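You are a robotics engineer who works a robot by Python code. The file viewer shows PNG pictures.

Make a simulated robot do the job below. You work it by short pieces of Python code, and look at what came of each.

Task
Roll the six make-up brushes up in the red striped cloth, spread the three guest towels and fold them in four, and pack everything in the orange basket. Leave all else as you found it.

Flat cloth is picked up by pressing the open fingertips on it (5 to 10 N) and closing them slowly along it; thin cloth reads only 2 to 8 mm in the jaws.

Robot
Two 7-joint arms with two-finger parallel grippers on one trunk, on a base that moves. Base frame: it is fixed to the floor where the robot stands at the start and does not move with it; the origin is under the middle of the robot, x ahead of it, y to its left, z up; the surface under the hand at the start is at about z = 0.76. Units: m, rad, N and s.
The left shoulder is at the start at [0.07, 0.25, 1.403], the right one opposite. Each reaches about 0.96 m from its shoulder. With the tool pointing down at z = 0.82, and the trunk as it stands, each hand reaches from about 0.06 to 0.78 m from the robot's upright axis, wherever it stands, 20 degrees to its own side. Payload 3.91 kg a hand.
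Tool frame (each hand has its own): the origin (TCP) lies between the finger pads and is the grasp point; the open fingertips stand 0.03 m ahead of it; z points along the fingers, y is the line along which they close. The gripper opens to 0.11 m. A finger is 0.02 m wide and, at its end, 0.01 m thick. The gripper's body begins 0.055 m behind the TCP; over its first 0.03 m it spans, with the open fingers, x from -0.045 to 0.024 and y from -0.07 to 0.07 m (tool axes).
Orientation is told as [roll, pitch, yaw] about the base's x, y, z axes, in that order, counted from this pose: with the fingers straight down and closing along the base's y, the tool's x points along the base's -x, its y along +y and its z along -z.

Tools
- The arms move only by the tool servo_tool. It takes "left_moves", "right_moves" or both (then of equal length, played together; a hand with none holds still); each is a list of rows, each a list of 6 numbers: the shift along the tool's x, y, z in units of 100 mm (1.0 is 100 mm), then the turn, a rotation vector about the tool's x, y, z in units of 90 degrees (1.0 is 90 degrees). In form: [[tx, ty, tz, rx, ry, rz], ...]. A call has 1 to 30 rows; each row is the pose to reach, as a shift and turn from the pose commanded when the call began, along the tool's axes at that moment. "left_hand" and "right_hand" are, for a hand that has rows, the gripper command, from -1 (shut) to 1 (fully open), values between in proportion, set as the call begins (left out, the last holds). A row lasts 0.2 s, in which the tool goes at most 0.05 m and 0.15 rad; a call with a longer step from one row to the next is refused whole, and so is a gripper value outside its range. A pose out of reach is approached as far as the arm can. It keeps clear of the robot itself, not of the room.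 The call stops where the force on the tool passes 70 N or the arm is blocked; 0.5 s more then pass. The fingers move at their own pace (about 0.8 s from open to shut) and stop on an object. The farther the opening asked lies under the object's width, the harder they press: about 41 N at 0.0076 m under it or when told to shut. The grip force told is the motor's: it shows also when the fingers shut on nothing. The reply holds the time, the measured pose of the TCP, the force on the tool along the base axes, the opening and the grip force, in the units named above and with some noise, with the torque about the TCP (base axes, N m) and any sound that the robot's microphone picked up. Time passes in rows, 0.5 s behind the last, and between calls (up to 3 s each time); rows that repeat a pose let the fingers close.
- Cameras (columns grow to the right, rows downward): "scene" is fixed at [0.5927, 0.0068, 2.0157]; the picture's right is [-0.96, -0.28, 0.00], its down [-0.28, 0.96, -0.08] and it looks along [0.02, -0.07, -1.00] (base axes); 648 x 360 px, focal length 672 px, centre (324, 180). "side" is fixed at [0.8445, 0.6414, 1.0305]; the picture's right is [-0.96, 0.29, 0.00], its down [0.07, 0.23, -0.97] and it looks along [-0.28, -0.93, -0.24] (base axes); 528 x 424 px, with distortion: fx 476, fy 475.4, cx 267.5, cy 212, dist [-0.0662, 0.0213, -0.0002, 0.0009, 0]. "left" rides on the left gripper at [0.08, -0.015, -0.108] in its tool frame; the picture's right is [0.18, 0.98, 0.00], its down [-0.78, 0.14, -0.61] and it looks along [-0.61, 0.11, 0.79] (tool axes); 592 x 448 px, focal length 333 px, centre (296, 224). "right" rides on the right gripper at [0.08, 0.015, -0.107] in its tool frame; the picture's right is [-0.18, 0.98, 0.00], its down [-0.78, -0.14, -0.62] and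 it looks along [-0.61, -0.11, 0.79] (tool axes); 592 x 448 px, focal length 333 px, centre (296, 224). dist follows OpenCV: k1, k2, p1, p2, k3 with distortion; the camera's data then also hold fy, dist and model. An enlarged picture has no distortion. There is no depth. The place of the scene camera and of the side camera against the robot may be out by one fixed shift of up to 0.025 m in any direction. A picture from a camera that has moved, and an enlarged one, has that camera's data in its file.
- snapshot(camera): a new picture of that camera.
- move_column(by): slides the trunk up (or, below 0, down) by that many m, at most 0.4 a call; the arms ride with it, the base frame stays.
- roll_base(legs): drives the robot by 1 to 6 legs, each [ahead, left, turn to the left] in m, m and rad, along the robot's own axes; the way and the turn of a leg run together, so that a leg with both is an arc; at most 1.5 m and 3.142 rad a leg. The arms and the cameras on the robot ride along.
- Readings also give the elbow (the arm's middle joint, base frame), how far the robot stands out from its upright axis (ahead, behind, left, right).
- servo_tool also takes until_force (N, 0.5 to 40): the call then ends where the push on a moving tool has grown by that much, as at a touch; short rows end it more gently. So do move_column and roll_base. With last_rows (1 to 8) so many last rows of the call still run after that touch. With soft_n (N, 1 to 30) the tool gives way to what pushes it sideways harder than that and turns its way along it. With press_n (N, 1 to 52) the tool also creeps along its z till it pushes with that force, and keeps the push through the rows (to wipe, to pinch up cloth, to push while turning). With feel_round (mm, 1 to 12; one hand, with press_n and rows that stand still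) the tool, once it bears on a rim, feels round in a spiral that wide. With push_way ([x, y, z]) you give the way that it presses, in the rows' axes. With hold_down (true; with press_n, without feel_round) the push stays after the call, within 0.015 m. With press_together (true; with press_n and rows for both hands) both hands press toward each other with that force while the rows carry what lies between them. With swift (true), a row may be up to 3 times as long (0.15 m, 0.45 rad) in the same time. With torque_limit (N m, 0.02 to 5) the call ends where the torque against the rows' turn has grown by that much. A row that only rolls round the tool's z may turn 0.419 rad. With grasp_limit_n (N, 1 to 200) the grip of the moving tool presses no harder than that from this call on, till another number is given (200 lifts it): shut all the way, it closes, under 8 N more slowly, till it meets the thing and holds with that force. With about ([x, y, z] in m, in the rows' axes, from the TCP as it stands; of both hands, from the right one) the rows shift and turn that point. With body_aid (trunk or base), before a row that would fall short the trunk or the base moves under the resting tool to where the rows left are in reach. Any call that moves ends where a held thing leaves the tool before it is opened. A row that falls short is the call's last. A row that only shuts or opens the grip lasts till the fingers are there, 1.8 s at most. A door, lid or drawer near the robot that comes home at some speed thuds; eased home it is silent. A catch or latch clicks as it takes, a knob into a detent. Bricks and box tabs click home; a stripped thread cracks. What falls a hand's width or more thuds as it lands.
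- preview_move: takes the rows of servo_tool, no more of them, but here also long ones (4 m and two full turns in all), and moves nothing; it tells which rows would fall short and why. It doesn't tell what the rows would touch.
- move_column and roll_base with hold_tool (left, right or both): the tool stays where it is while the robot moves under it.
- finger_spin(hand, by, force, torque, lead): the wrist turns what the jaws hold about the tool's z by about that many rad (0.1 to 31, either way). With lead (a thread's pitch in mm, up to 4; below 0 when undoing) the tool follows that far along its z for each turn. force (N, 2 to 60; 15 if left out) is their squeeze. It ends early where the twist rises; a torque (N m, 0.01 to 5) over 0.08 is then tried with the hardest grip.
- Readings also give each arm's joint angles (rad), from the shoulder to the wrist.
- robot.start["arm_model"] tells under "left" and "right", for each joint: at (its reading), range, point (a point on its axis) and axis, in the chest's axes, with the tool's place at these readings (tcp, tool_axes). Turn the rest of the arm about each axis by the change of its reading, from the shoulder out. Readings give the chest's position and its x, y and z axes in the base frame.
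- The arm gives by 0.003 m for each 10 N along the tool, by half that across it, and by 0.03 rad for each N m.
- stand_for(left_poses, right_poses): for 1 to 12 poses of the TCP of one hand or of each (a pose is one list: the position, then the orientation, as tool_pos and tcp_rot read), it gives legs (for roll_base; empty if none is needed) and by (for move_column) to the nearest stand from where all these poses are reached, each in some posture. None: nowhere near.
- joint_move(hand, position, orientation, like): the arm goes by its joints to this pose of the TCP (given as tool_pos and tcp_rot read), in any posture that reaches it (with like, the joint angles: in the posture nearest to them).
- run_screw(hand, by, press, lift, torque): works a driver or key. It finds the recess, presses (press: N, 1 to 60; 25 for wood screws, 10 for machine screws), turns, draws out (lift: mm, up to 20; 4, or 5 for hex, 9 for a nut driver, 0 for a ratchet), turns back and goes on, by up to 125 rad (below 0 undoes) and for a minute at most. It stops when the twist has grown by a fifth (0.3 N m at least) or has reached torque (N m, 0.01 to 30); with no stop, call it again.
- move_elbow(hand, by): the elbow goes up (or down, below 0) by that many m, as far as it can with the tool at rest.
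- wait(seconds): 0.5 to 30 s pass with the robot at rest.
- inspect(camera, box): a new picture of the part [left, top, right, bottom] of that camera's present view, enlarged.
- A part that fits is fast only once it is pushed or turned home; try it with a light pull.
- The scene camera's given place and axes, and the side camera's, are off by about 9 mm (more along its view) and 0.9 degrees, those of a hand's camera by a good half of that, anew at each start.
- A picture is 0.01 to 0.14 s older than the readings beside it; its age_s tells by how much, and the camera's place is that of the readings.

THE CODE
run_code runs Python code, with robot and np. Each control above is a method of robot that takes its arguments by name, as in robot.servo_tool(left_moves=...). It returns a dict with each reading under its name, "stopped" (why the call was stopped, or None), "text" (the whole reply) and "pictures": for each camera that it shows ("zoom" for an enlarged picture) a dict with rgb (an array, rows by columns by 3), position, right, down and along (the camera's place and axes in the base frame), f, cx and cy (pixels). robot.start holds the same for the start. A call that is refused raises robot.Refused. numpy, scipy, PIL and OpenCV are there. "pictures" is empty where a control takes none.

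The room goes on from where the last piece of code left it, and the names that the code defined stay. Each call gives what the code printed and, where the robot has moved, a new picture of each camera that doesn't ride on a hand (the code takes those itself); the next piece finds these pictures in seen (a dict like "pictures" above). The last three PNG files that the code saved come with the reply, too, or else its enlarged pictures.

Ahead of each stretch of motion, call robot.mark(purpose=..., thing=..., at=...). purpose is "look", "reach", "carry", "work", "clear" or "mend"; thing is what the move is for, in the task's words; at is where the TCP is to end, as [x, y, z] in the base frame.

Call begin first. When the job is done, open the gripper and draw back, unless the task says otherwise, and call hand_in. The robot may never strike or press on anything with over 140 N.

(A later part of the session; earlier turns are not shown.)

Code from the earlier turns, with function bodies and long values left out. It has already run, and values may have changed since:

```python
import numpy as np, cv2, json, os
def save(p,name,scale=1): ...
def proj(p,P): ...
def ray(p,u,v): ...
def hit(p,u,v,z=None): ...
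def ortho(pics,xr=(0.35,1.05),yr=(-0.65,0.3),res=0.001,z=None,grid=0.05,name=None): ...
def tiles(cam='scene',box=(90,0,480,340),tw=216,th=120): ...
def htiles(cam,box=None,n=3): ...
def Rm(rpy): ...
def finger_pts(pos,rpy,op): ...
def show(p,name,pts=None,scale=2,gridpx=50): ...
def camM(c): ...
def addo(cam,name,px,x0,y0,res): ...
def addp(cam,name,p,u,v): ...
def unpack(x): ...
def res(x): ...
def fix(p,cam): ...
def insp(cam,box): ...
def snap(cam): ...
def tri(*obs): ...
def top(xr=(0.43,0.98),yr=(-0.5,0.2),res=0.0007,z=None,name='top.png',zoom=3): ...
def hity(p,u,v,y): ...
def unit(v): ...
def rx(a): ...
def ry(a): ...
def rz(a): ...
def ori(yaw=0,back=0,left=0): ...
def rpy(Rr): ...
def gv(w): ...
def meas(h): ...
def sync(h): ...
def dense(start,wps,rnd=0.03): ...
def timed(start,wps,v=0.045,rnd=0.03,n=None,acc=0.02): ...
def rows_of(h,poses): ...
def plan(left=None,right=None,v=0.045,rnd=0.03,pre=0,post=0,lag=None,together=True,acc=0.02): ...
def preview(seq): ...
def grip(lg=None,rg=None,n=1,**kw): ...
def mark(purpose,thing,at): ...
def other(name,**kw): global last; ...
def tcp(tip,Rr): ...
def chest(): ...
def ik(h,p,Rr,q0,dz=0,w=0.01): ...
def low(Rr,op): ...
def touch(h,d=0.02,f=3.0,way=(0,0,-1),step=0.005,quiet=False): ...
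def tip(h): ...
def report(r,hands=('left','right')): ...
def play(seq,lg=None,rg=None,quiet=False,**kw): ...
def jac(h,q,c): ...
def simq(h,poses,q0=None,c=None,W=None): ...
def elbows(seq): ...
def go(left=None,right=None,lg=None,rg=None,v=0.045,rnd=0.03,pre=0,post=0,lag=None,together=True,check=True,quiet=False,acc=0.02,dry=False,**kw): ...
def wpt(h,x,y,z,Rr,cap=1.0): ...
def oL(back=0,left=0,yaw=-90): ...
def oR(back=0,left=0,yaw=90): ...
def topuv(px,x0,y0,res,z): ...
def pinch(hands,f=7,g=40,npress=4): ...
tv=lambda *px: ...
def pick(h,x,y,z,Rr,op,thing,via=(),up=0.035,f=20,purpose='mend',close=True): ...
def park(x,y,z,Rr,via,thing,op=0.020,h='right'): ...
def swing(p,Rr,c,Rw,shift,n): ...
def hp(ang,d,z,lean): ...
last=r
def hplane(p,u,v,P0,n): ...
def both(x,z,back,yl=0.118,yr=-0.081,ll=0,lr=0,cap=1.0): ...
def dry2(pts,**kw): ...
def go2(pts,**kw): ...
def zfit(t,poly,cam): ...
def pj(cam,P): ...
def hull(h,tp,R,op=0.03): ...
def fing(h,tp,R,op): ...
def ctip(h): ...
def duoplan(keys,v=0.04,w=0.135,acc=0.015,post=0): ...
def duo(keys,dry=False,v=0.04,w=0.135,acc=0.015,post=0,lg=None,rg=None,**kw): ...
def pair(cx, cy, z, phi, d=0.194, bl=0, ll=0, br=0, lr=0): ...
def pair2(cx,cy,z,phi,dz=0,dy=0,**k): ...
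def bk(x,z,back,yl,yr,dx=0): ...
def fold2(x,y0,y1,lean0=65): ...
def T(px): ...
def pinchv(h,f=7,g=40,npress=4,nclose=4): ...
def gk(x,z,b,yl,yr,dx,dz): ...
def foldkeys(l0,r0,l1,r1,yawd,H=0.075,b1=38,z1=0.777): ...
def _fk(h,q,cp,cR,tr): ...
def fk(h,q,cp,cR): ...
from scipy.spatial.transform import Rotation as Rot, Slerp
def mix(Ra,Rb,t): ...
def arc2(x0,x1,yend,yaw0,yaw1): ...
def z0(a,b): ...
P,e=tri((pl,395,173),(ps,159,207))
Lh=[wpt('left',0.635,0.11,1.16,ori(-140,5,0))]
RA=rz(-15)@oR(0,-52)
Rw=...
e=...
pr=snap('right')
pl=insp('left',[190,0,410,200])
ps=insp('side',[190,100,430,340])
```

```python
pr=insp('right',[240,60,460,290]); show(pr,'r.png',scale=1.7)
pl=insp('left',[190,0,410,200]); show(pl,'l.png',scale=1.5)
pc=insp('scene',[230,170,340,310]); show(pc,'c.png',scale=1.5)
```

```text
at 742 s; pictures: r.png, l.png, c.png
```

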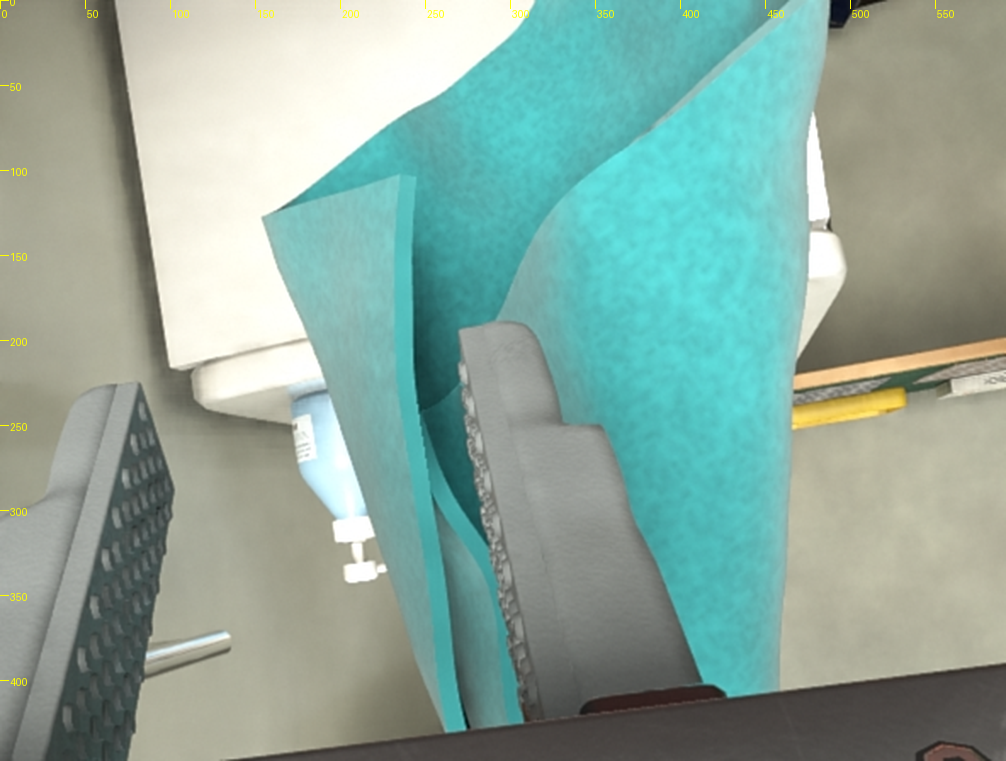

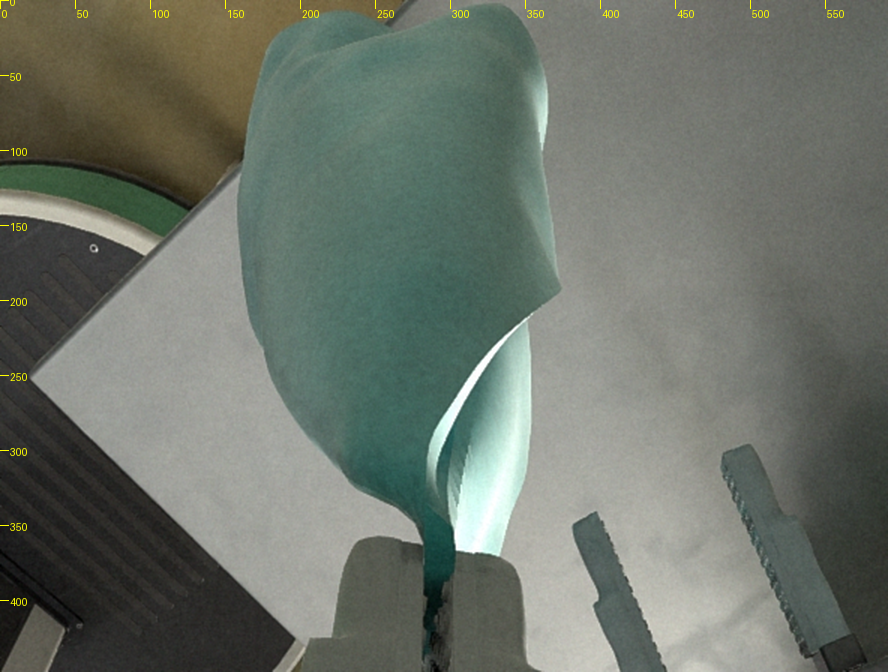

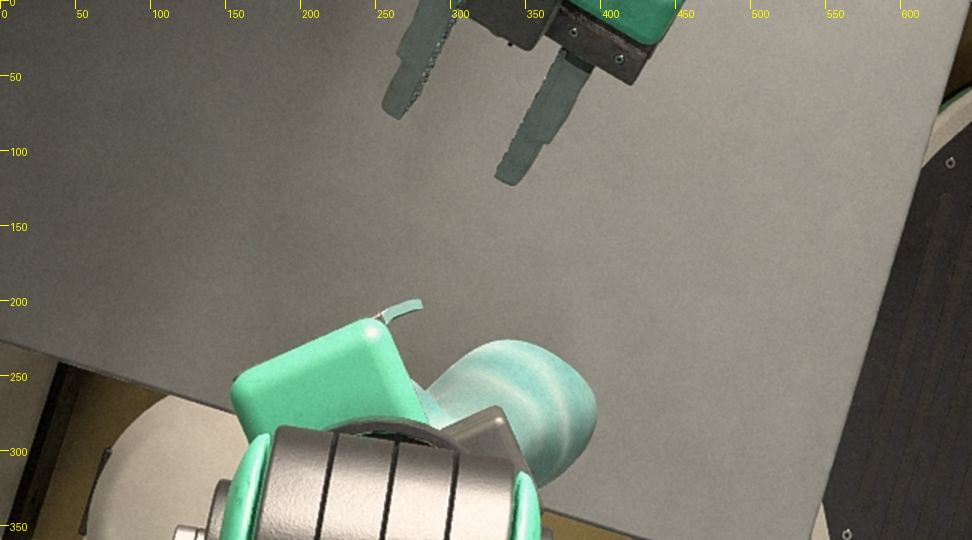

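```python
print('A rl',tri((pr,239,103),(pl,373,192)))
print('A rs',tri((pr,239,103),(pc,281,202)))
print('A ls',tri((pl,373,192),(pc,281,202)))
A3=tri((pr,239,103),(pl,373,192))[0]
print('dist',np.linalg.norm(A3-ctip('left')))
def rayfit(pa,uv,pb,poly):
    out=[]
    o=np.array(pa['position']); 
    d=hit(pa,*uv,0.5)-o if False else None
    v=np.array(pa['along'])+np.array(pa['right'])*(uv[0]-pa['cx'])/pa['f']+np.array(pa['down'])*(uv[1]-pa['cy'])/pa['f']; v/=np.linalg.norm(v)
    poly=np.array(poly,float); dense=np.concatenate([np.linspace(poly[i],poly[i+1],30) for i in range(len(poly)-1)])
    best=None
    for t in np.arange(0.1,0.6,0.0005):
        P=o+t*v; q=pj(pb,P); dd=np.min(np.linalg.norm(dense-q,axis=1))
        if best is None or dd<best[0]: best=(dd,P)
    return best[1].round(4),round(best[0],1)
edgeL=[(373,192),(350,212),(325,234),(305,263),(291,295)]
for uv in ((237,150),(238,200),(243,250),(252,310),(258,370),(268,425)): print('long',uv,rayfit(pr,uv,pl,edgeL))
adL=[(373,192),(369,160),(364,125),(363,90),(364,60),(356,25)]
for uv in ((215,109),(190,117),(170,123),(156,127)): print('AD',uv,rayfit(pr,uv,pl,adL))
print(pr['position'])
for y in (0.08,0.1,0.12,0.14): 
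    Q=hity(pr,248,242,y); print('C?',Q.round(3),np.linalg.norm(Q-ctip('left')).round(3))
```

```text
A rl (array([0.6681, 0.0617, 0.8833]), np.float64(0.0083))
A rs (array([0.6617, 0.0726, 0.8798]), np.float64(0.0006))
A ls (array([0.6678, 0.0691, 0.9086]), np.float64(0.009))
dist 0.2823387743621802
long (237, 150) (array([0.6633, 0.0638, 0.8983]), np.float64(0.1))
long (238, 200) (array([0.6667, 0.0681, 0.9143]), np.float64(0.5))
long (243, 250) (array([0.669 , 0.0731, 0.9313]), np.float64(0.4))
long (252, 310) (array([0.6707, 0.0792, 0.953 ]), np.float64(0.6))
long (258, 370) (array([0.6735, 0.0854, 0.9756]), np.float64(0.5))
long (268, 425) (array([0.6745, 0.0912, 0.9976]), np.float64(0.4))
AD (215, 109) (array([0.6685, 0.0626, 0.883 ]), np.float64(15.5))
AD (190, 117) (array([0.6779, 0.0626, 0.8834]), np.float64(0.3))
AD (170, 123) (array([0.6968, 0.0936, 0.8731]), np.float64(0.3))
AD (156, 127) (array([0.7086, 0.1078, 0.8684]), np.float64(0.1))
[ 0.60751901 -0.15182099  0.95592013]
C? [0.669 0.08  0.928] 0.236
C? [0.674 0.1   0.926] 0.237
C? [0.679 0.12  0.923] 0.241
C? [0.684 0.14  0.921] 0.246
at 742 s; pictures: none, as the robot has not moved
```

```python
RA=rz(-48)@oR(0,-55); ax=RA[:,2]
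E=np.array([0.667,0.077,0.906]); TA=E+0.02*ax; print(TA)
W=[wpt('right',0.64,0.03,0.935,rz(-35)@oR(0,-54)),wpt('right',*(E-0.012*ax),RA)]
r=go(right=W+[wpt('right',*TA,RA)],dry=True,v=0.025)
mark('reach','teal guest towel',list((TA-0.03*ax).round(3)))
r=go(right=W,v=0.025,rg=0.034)
pr=insp('right',[190,60,410,290]); show(pr,'r.png',scale=1.7)
pl=insp('left',[190,0,410,200]); show(pl,'l.png',scale=1.5)
pc=insp('scene',[230,170,340,310]); show(pc,'c.png',scale=1.5)
```

```text
[0.67917497 0.08796239 0.89452847]
10 every row is in reach {'right': {'ymin': np.float64(-0.493), 'ymax': np.float64(-0.383), 'zmin': np.float64(1.003), 'end': array([ 0.42, -0.38,  1.  ]), 'q': array([ 0.55,  0.52, -1.24,  1.99,  0.1 , -0.87,  0.74]), 'margin': array([1.7 , 0.92, 0.89, 0.37, 1.69, 1.13, 2.26])}}
  err r [0.5 0.9 0.2] [-0.19  0.06  0.03]
t 744.0 stopped: None
 r p [0.6409, 0.0539, 0.9303] rpy [-0.2, -54.8, 42.2] F [-1.5, -0.4, 0.3] op 0.0342 g 0 elb [0.42, -0.4, 1.01] q [0.55, 0.58, -1.24, 2.1, 0.1, -0.92, 0.75]
at 745 s; pictures: scene, side, r.png, l.png, c.png
```

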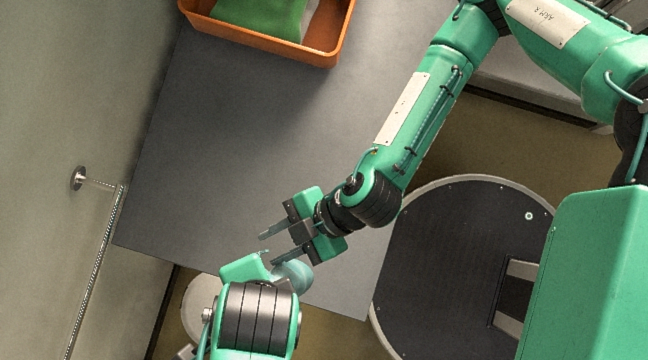

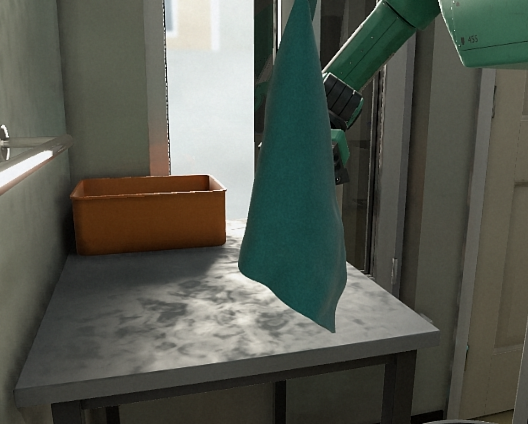

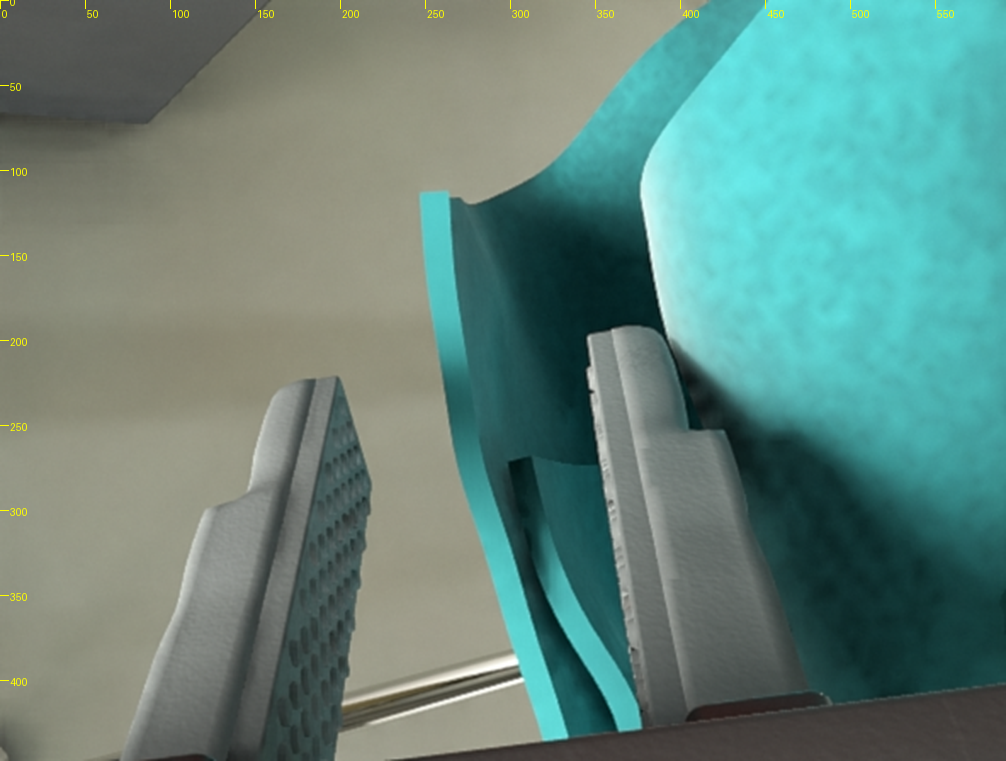

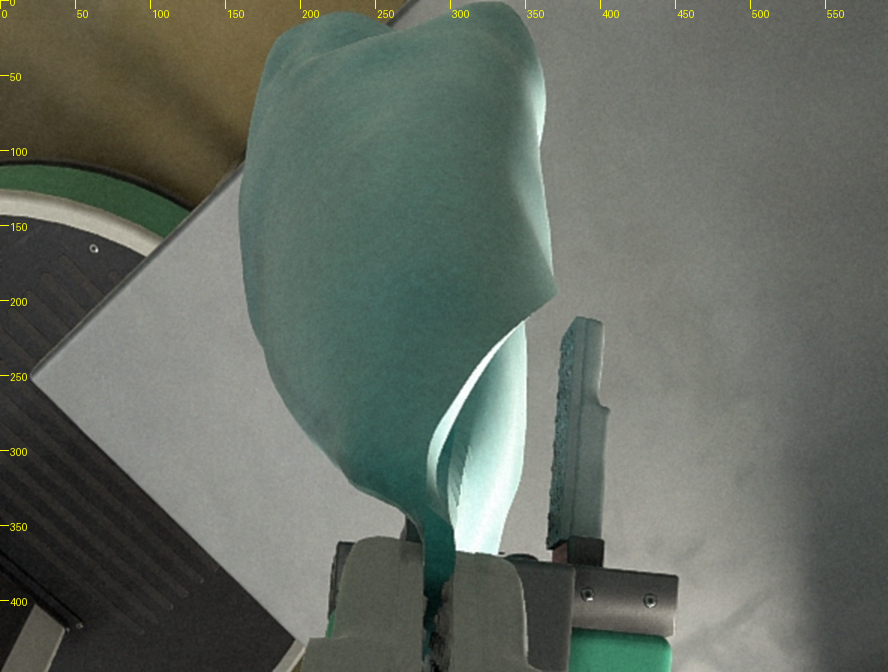

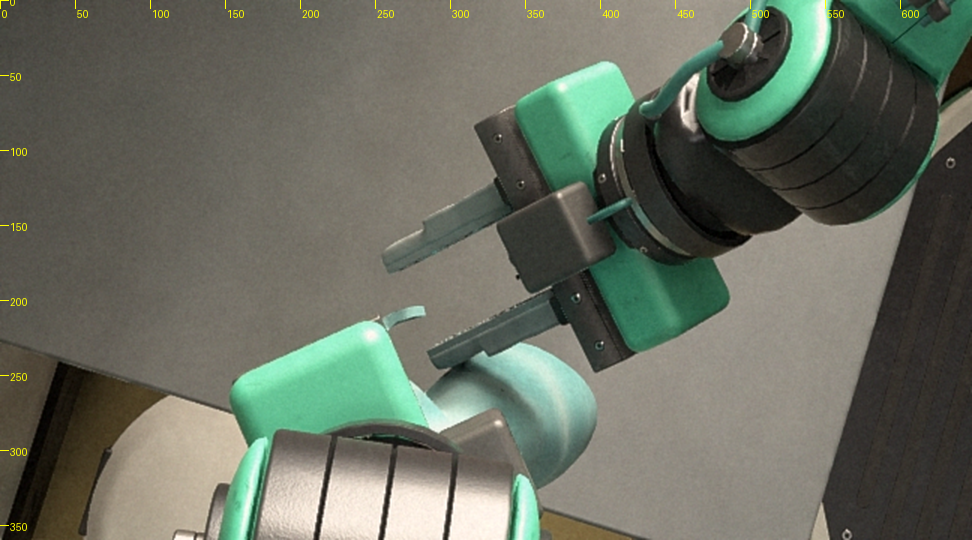

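```python
print('A',tri((pr,256,113),(pc,283,207)))
o1=np.array([0.60751901,-0.15182099,0.95592013]); d1=np.array([0.674,0.1,0.926])-o1
for y in (0.08,0.09,0.1,0.11,0.12):
    P=o1+d1*(y-o1[1])/d1[1]; print(P.round(3),pj(pr,P).round())
print('C seen at',(305,270))
Rm=meas('right')[1]
for adv in (0.0,0.02,0.032):
    tp=tip('right')+adv*ax; print(adv,tp.round(4),[pj(pr,f).round() for f in fing('right',tp,Rm,0.024)])
print(RA.round(2))
```

```text
A (array([0.6605, 0.0733, 0.8801]), np.float64(0.0026))
[0.669 0.08  0.928] [296. 303.]
[0.671 0.09  0.927] [318. 295.]
[0.674 0.1   0.926] [338. 288.]
[0.677 0.11  0.925] [356. 281.]
[0.679 0.12  0.924] [373. 275.]
C seen at (305, 270)
Traceback (most recent call last):
  File "code274", line 8, in <module>
    tp=tip('right')+adv*ax; print(adv,tp.round(4),[pj(pr,f).round() for f in fing('right',tp,Rm,0.024)])
       ~~~^^^^^^^^^
  File "code16", line 9, in tip
    p,Rr=meas(h); return p+0.03*Rr[:,2]
         ~~~~^^^
  File "code12", line 16, in meas
    def meas(h): return np.array(last[h+'_tool_pos']),Rm(last[h+'_tcp_rot'])
                                                      ~~^^^^^^^^^^^^^^^^^^^^
TypeError: 'numpy.ndarray' object is not callable
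at 745 s; pictures: none, as the robot has not moved
```

```python
Rsave=Rm.copy()
def Rm(rpy): return Rot.from_euler('xyz',rpy).as_matrix()@np.diag([-1.,1.,-1.])
print(np.abs(Rm(last['right_tcp_rot'])-Rsave).max())
for adv in (0.0,0.02,0.032):
    tp=tip('right')+adv*ax; print(adv,tp.round(4),[pj(pr,f).round() for f in fing('right',tp,Rsave,0.024)])
print(RA.round(2)); print(ctip('right'),tip('right'))
for z in (0.92,0.925,0.93): print(hit(pr,305,270,z).round(4))
print(hity(pr,305,270,0.085),hity(pr,305,270,0.09))
```

```text
0.0
0.0 [0.6591 0.0703 0.913 ] [array([241., 283.]), array([222., 215.]), array([333., 269.]), array([322., 199.])]
0.02 [0.6713 0.0813 0.9015] [array([244., 243.]), array([228., 179.]), array([328., 230.]), array([318., 163.])]
0.032 [0.6786 0.0878 0.8947] [array([246., 222.]), array([231., 160.]), array([326., 209.]), array([316., 145.])]
[[-0.43 -0.67  0.61]
 [-0.38  0.74  0.55]
 [-0.82  0.   -0.57]]
[0.66016246 0.07134359 0.91309271] [0.65913656 0.0702969  0.91302083]
[0.669  0.0849 0.92  ]
[ 0.5564 -0.0043  0.925 ]
[ 0.4437 -0.0936  0.93  ]
[0.66911126 0.085      0.919995  ] [0.67542191 0.09       0.9197149 ]
at 745 s; pictures: none, as the robot has not moved
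```

```python
TA=np.array([0.681,0.086,0.8915])
mark('reach','teal guest towel',list((TA-0.03*ax).round(3)))
r=go(right=[wpt('right',*(TA-0.022*ax),RA),wpt('right',*TA,RA)],v=0.015,rg=0.026,rnd=0.005)
pr=insp('right',[190,60,410,290]); show(pr,'r.png',scale=1.7)
pl=insp('left',[190,0,410,200]); show(pl,'l.png',scale=1.5)
pc=insp('scene',[230,170,340,310]); show(pc,'c.png',scale=1.5)
```

```text
err r [ 0.4 -1.1 -0.9] [-0.21  0.19  0.12]
t 746.1 stopped: None
 r p [0.6621, 0.0675, 0.9078] rpy [-0.1, -54.7, 42.2] F [-1.2, -0.2, 0.1] op 0.0274 g 0 elb [0.42, -0.39, 1.0] q [0.55, 0.53, -1.24, 1.99, 0.1, -0.86, 0.74]
at 746 s; pictures: scene, side, r.png, l.png, c.png
```

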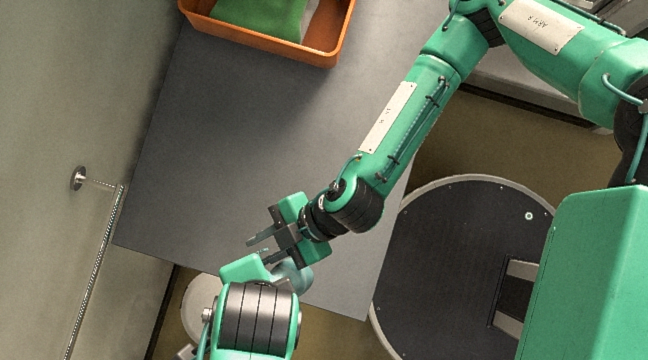

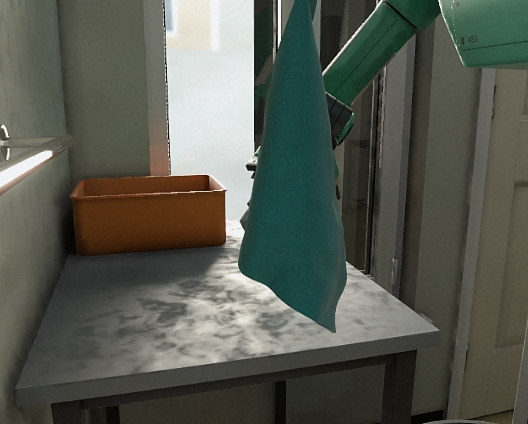

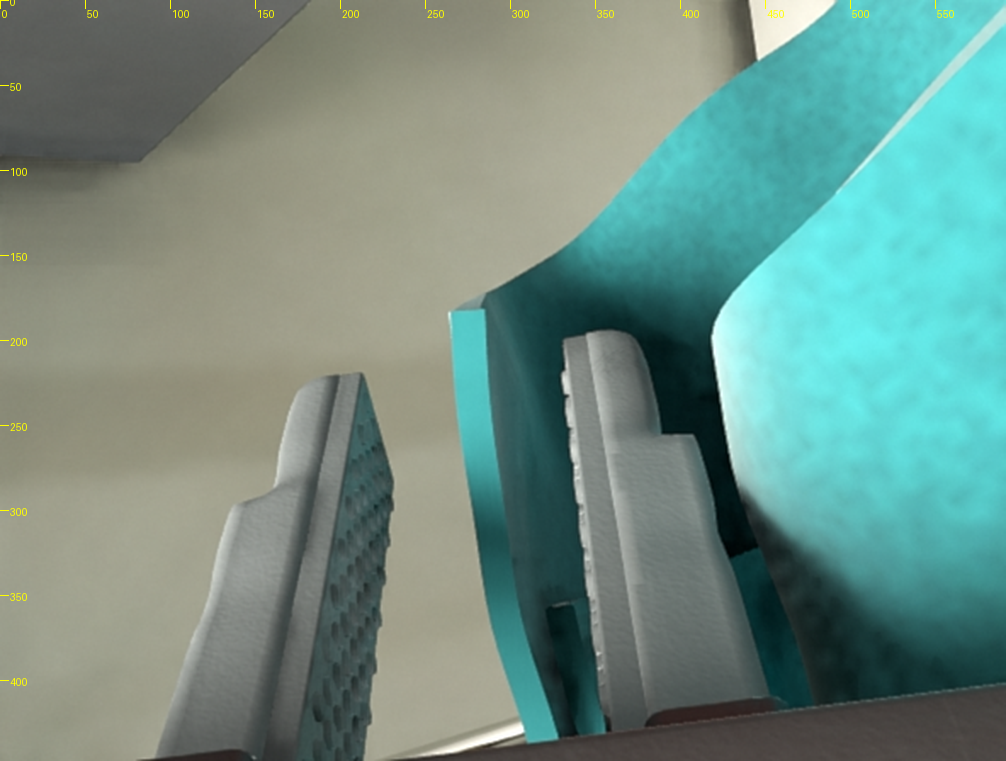

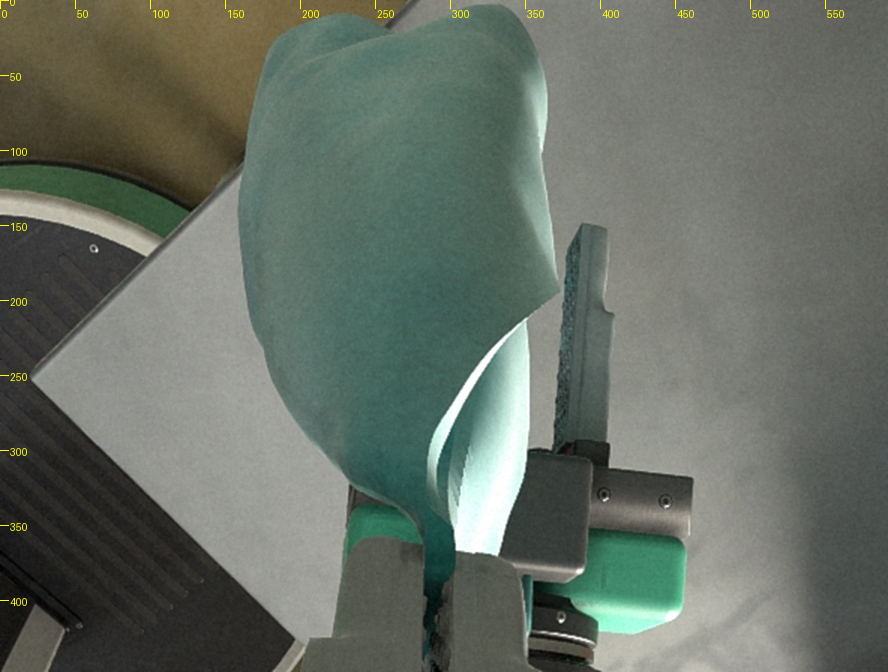

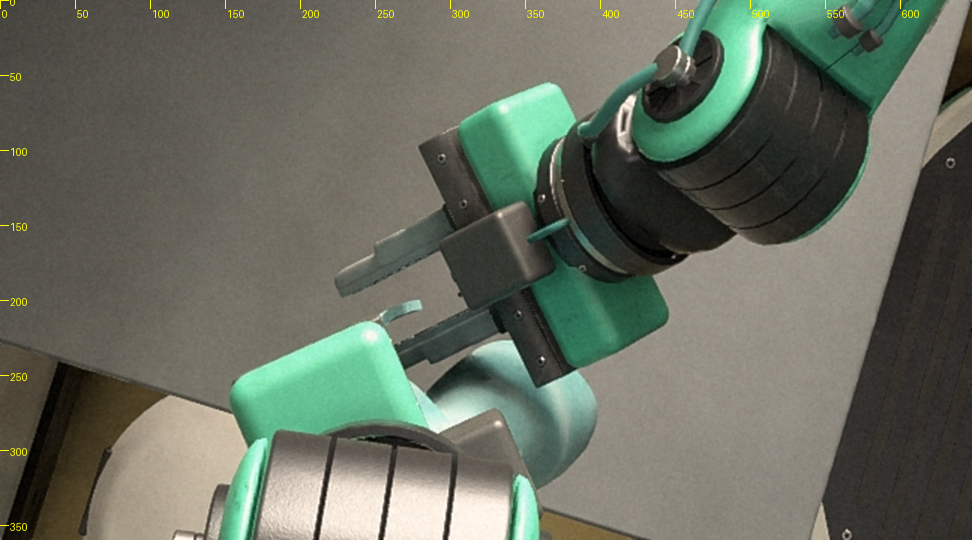

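```python
r=grip(rg=0,n=3,grasp_limit_n=40)
pr=insp('right',[190,60,410,290]); show(pr,'r.png',scale=1.5)
kL,kR=ctip('left'),ctip('right'); print(kL,kR,np.linalg.norm(kL-kR))
A_=np.array
K=[(A_([0.652,0.137,1.158]),ori(-180,10,0),A_([0.698,0.013,0.932]),rz(-30)@oR(5,-48)),
   (A_([0.696,0.152,1.115]),ori(-225,20,2),A_([0.724,-0.072,0.985]),rz(-12)@oR(15,-28)),
   (A_([0.755,0.143,1.04]),ori(-268,28,3),A_([0.755,-0.127,1.04]),oR(28,-3))]
r=duo(K,dry=True)
```

```text
err r [ 0.3  0.8 -0.1] [-0.05 -0.28  0.07]
t 747.1 stopped: None
 r p [0.6624, 0.0683, 0.9077] rpy [-0.4, -55.2, 42.4] F [-1.5, -0.2, 0.5] op 0.0028 g 41 elb [0.42, -0.39, 1.0] q [0.55, 0.53, -1.24, 1.99, 0.09, -0.86, 0.74]
 extra {'left_mean force': [-0.76, -1.12, -0.47], 'right_mean force': [-1.25, -0.22, 0.54]}
[0.63511467 0.11       1.15951416] [0.68166246 0.08574359 0.89049271] 0.2740941652988655
19 every row is in reach dist 0.2605 0.2729
left {'ymin': np.float64(0.455), 'ymax': np.float64(0.497), 'zmin': np.float64(1.434), 'end': array([0.57, 0.46, 1.43]), 'q': array([ 1.97,  0.45, -2.24,  2.  ,  1.14, -0.93, -2.94]), 'margin': array([0.79, 0.84, 0.32, 0.39, 0.95, 0.8 , 0.06])}
right {'ymin': np.float64(-0.492), 'ymax': np.float64(-0.391), 'zmin': np.float64(1.011), 'end': array([ 0.51, -0.48,  1.26]), 'q': array([ 1.42,  0.83, -1.59,  2.07,  0.96, -1.32, -0.24]), 'margin': array([1.55, 0.95, 0.98, 0.45, 1.79, 0.69, 2.28])}
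at 747 s; pictures: scene, side, r.png
```

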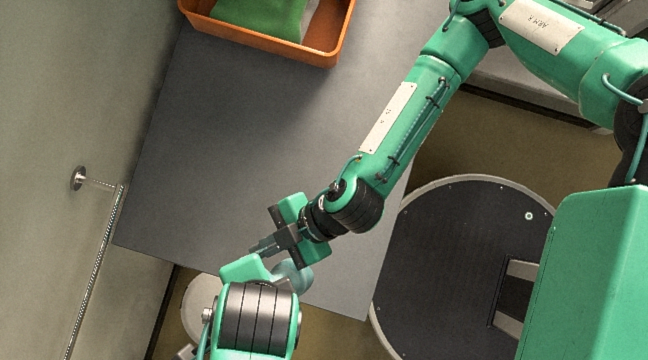

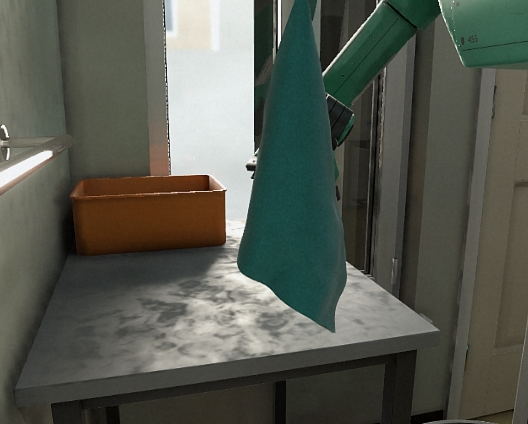

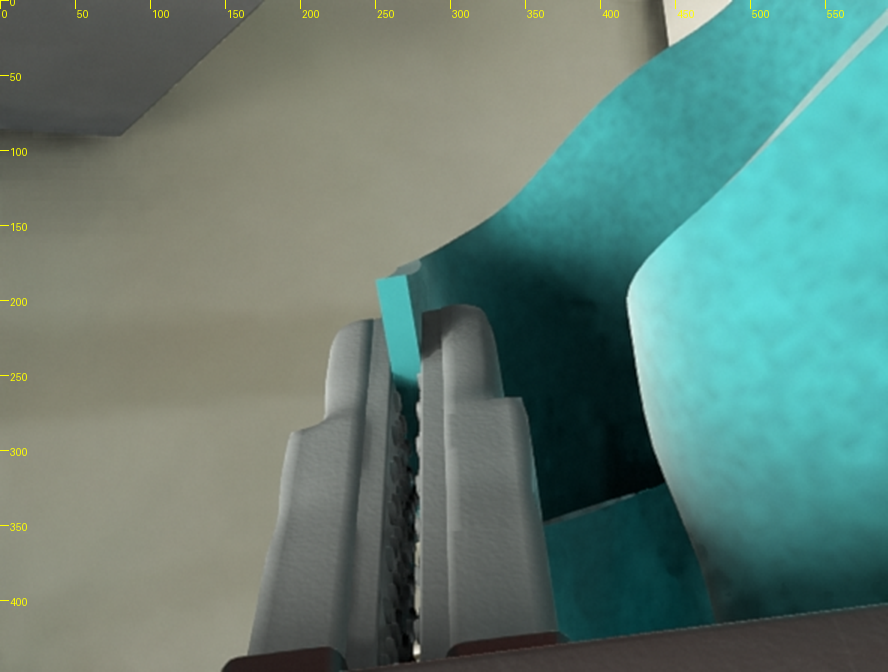

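```python
K[-1]=(A_([0.755,0.143,1.046]),ori(-266,28,3),A_([0.755,-0.127,1.034]),oR(28,-3))
mark('work','teal guest towel',[0.741,-0.128,1.06])
r=duo(K,v=0.032)
ps=insp('side',[60,40,360,330]); show(ps,'s.png',scale=1.7)
pr=snap('right'); show(pr,'r.png',scale=1.5)
pl=snap('left'); show(pl,'l.png',scale=1.5)
```

```text
err l [-0.4  0.  -0.2] [-0.06  0.14 -0.05]
  err r [-0.3 -0.6  0.4] [ 0.21 -0.02 -0.28]
t 751.2 stopped: None
 l p [0.7425, 0.1484, 1.0728] rpy [-27.6, 4.9, 93.5] F [-0.8, -0.8, -0.2] op 0.0025 g 37 elb [0.57, 0.46, 1.44] q [1.98, 0.47, -2.22, 2.02, 1.14, -0.96, -2.91]
 r p [0.7396, -0.13, 1.0609] rpy [-28.0, -3.2, 89.7] F [-0.5, 0.2, -1.3] op 0.0028 g 41 elb [0.51, -0.48, 1.26] q [1.42, 0.83, -1.6, 2.08, 0.95, -1.32, -0.22]
at 753 s; pictures: scene, side, s.png, r.png, l.png
```

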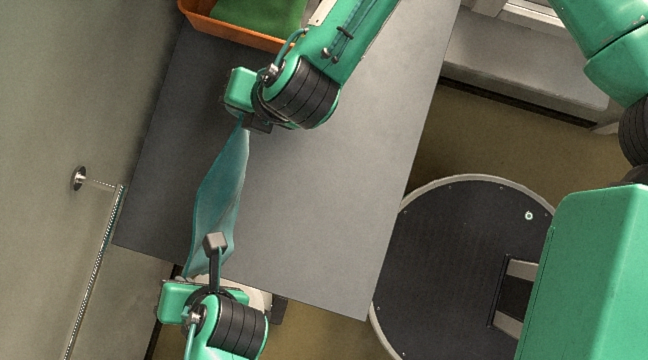

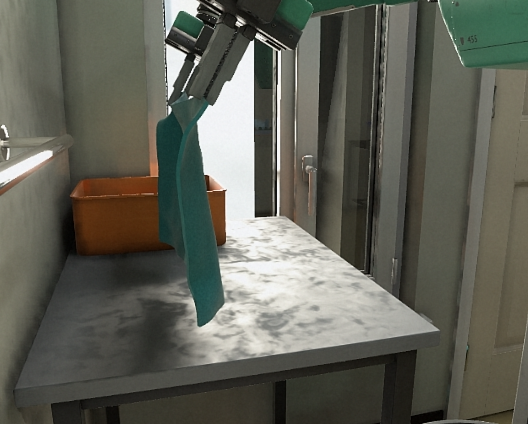

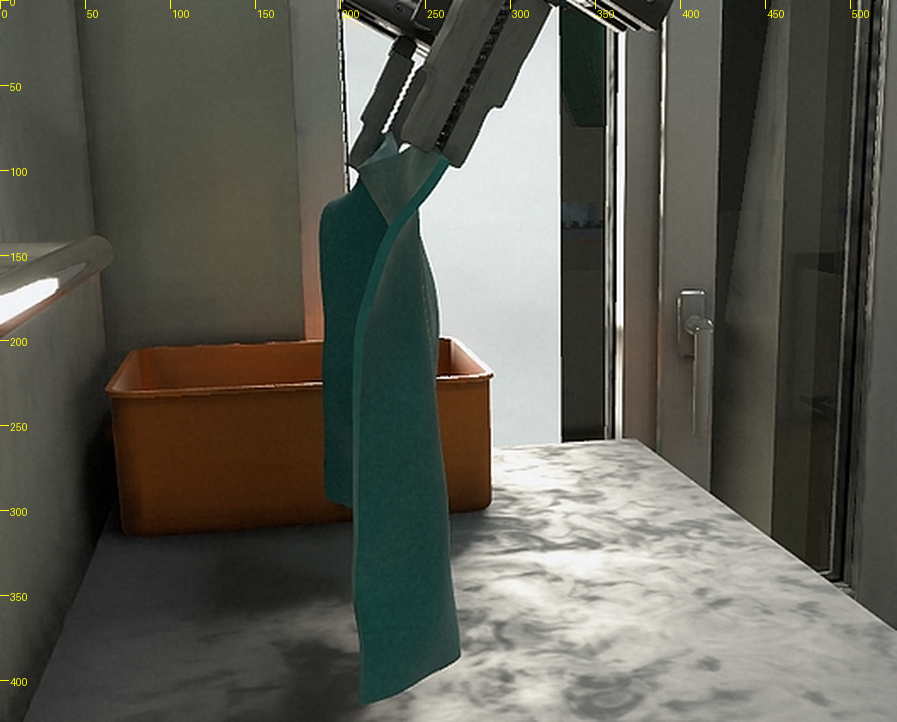

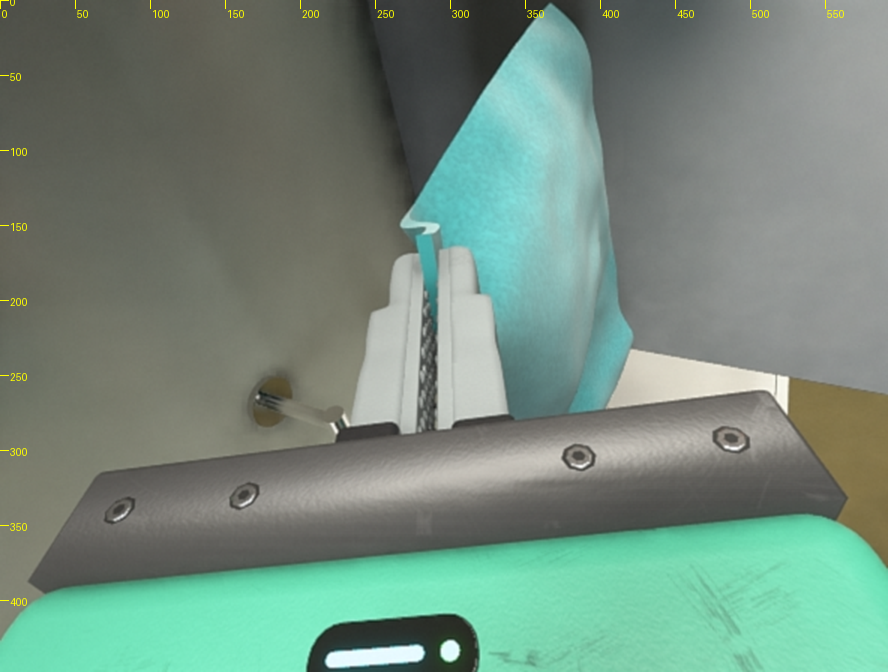

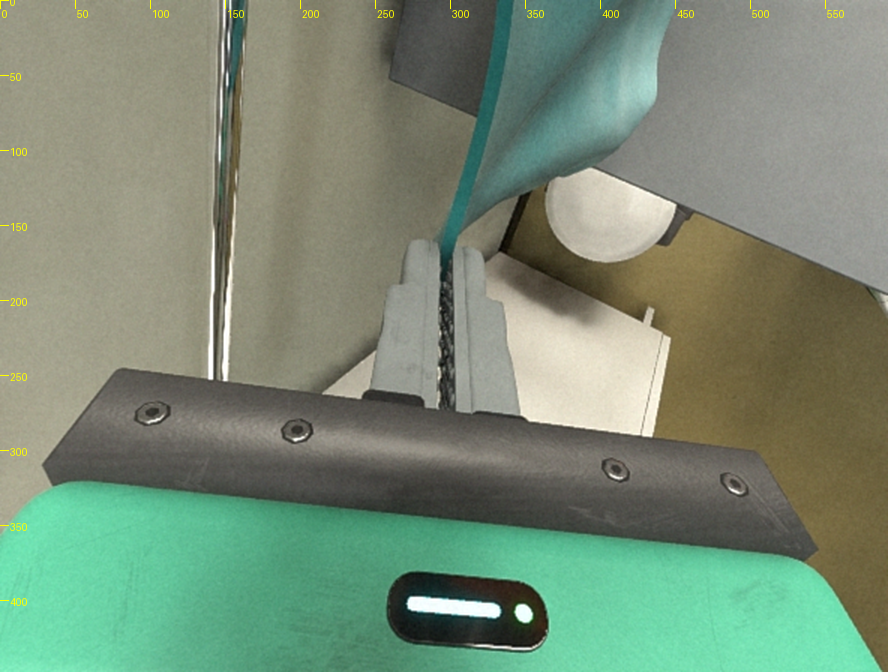

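```python
print('D',tri((ps,192,292),(pr,367,3)))
for y in (0.15,0.165,0.18): print('C',hity(ps,213,413,y).round(3),'wave',hity(ps,270,386,y-0.06).round(3))
p=insp('left',[250,120,350,220]); show(p,'l.png',scale=1.5)
p=insp('side',[170,70,240,130]); show(p,'s.png',scale=1.5)
pc=insp('scene',[150,90,290,320]); show(pc,'c.png',scale=2)
print(ctip('left'),ctip('right'))
```

```text
D (array([ 0.7838, -0.163 ,  0.8166]), np.float64(0.001))
C [0.791 0.15  0.812] wave [0.738 0.09  0.801]
C [0.792 0.165 0.819] wave [0.741 0.105 0.808]
C [0.793 0.18  0.826] wave [0.743 0.12  0.814]
[0.75458415 0.1430137  1.04584787] [ 0.75468415 -0.1276137   1.03444787]
at 755 s; pictures: l.png, s.png, c.png
```

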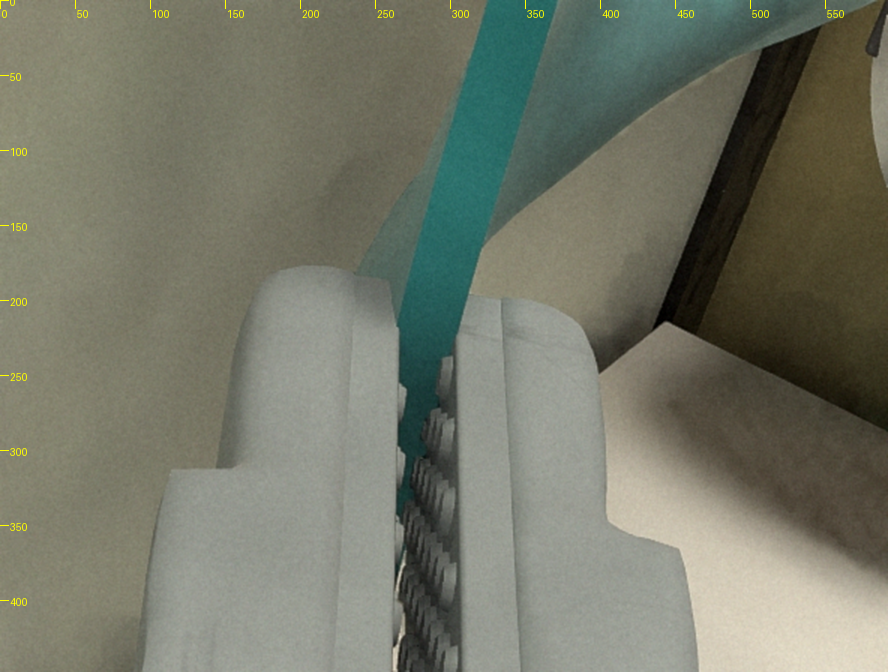

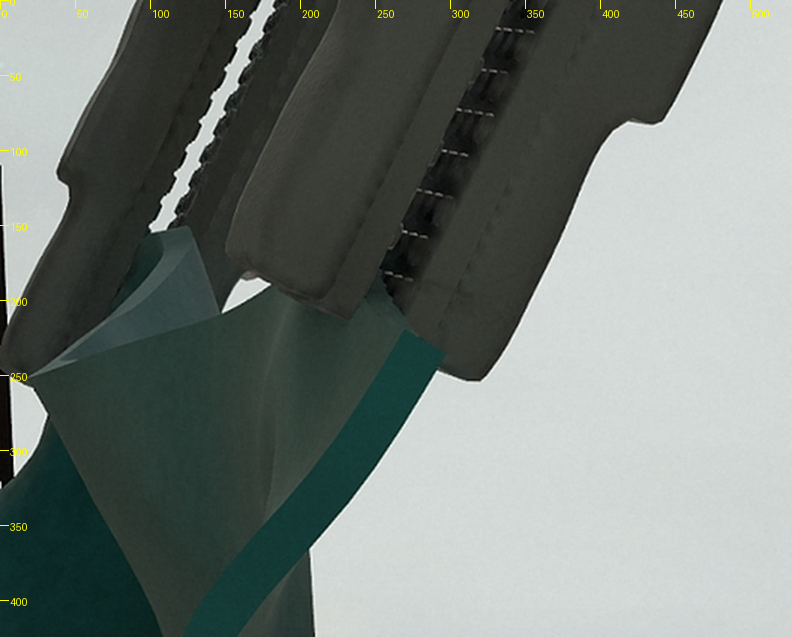

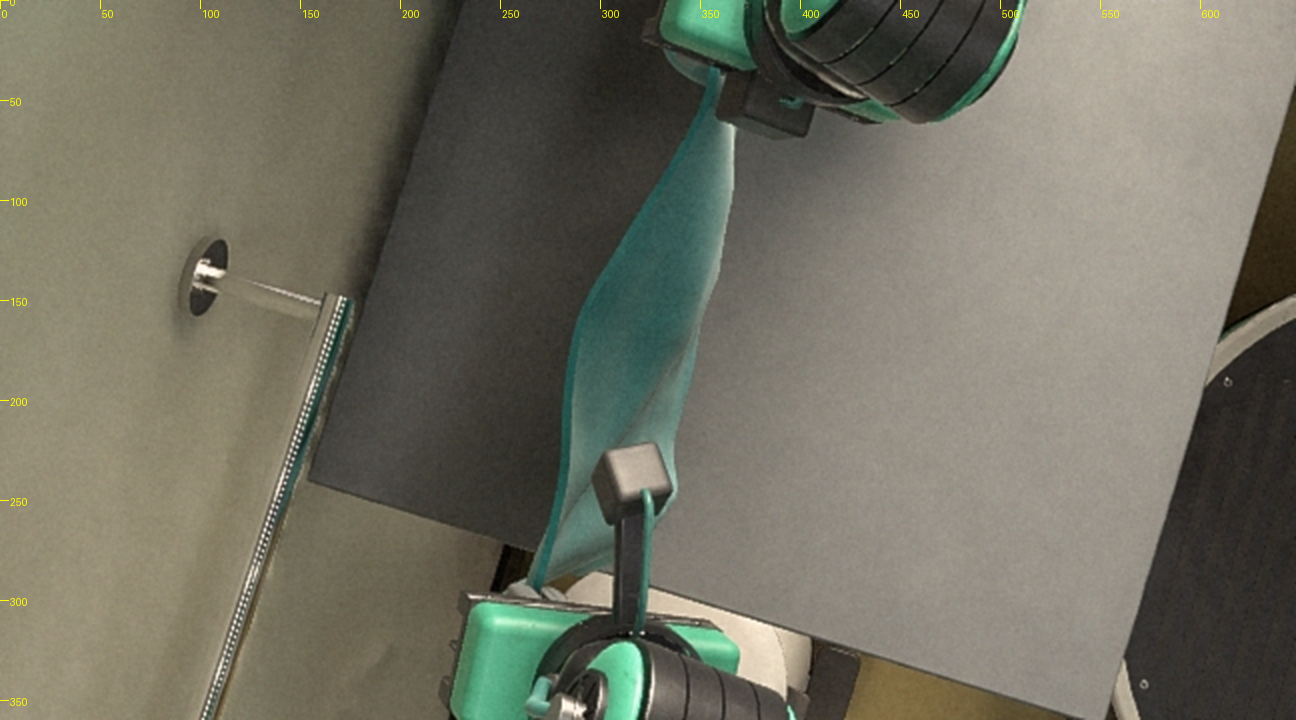

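```python
def tk(x,z,b,t,yl=0.145,yr=-0.129):
    return (A_([x-0.014*t,yl,z+0.012*(1-t)]),ori(-266-4*min(1,t*2),b,3*(1-t)),A_([x,yr,z]),oR(b,-3*(1-t)))
K=[tk(0.752,0.995,29,0.0),tk(0.705,0.94,32,0.25),tk(0.625,0.858,37,0.6),tk(0.556,0.795,42,0.9),tk(0.535,0.777,44,1.0)]
r=duo(K,dry=True,v=0.03)
mark('work','teal guest towel',[0.514,-0.13,0.80])
r=duo(K,v=0.03)
top((0.45,0.82),(-0.22,0.22),0.0006,0.765,'t.png')
ps=insp('side',[150,190,430,400]); show(ps,'s.png',scale=1.7)
```

```text
14 every row is in reach dist 0.2724 0.2744
left {'ymin': np.float64(0.369), 'ymax': np.float64(0.462), 'zmin': np.float64(1.137), 'end': array([0.59, 0.37, 1.14]), 'q': array([ 1.18,  0.2 , -2.53,  2.1 ,  0.08, -1.65, -2.2 ]), 'margin': array([1.02, 0.6 , 0.04, 0.34, 1.76, 0.36, 0.11])}
right {'ymin': np.float64(-0.488), 'ymax': np.float64(-0.469), 'zmin': np.float64(1.078), 'end': array([ 0.43, -0.47,  1.08]), 'q': array([ 0.74,  0.78, -1.98,  2.15, -0.32, -1.43,  0.35]), 'margin': array([1.57, 1.18, 0.58, 0.29, 1.95, 0.58, 2.65])}
  err l [-0.5 -0.4 -0.1] [-0.29  0.28  0.01]
  err r [-0.2 -0.2 -0.6] [ 0.17 -0.12  0.01]
t 758.8 stopped: None
 l p [0.5017, 0.1486, 0.799] rpy [-43.7, 0.3, 90.0] F [-1.0, -1.0, 0.3] op 0.0025 g 38 elb [0.54, 0.44, 1.09] q [1.0, 0.4, -2.3, 2.1, -0.09, -1.65, -2.48]
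 r p [0.513, -0.1302, 0.798] rpy [-44.1, -0.2, 90.0] F [-0.5, -0.2, -1.3] op 0.0028 g 41 elb [0.43, -0.47, 1.08] q [0.74, 0.78, -2.0, 2.15, -0.32, -1.43, 0.36]
at 759 s; pictures: scene, side, t.png, s.png
```

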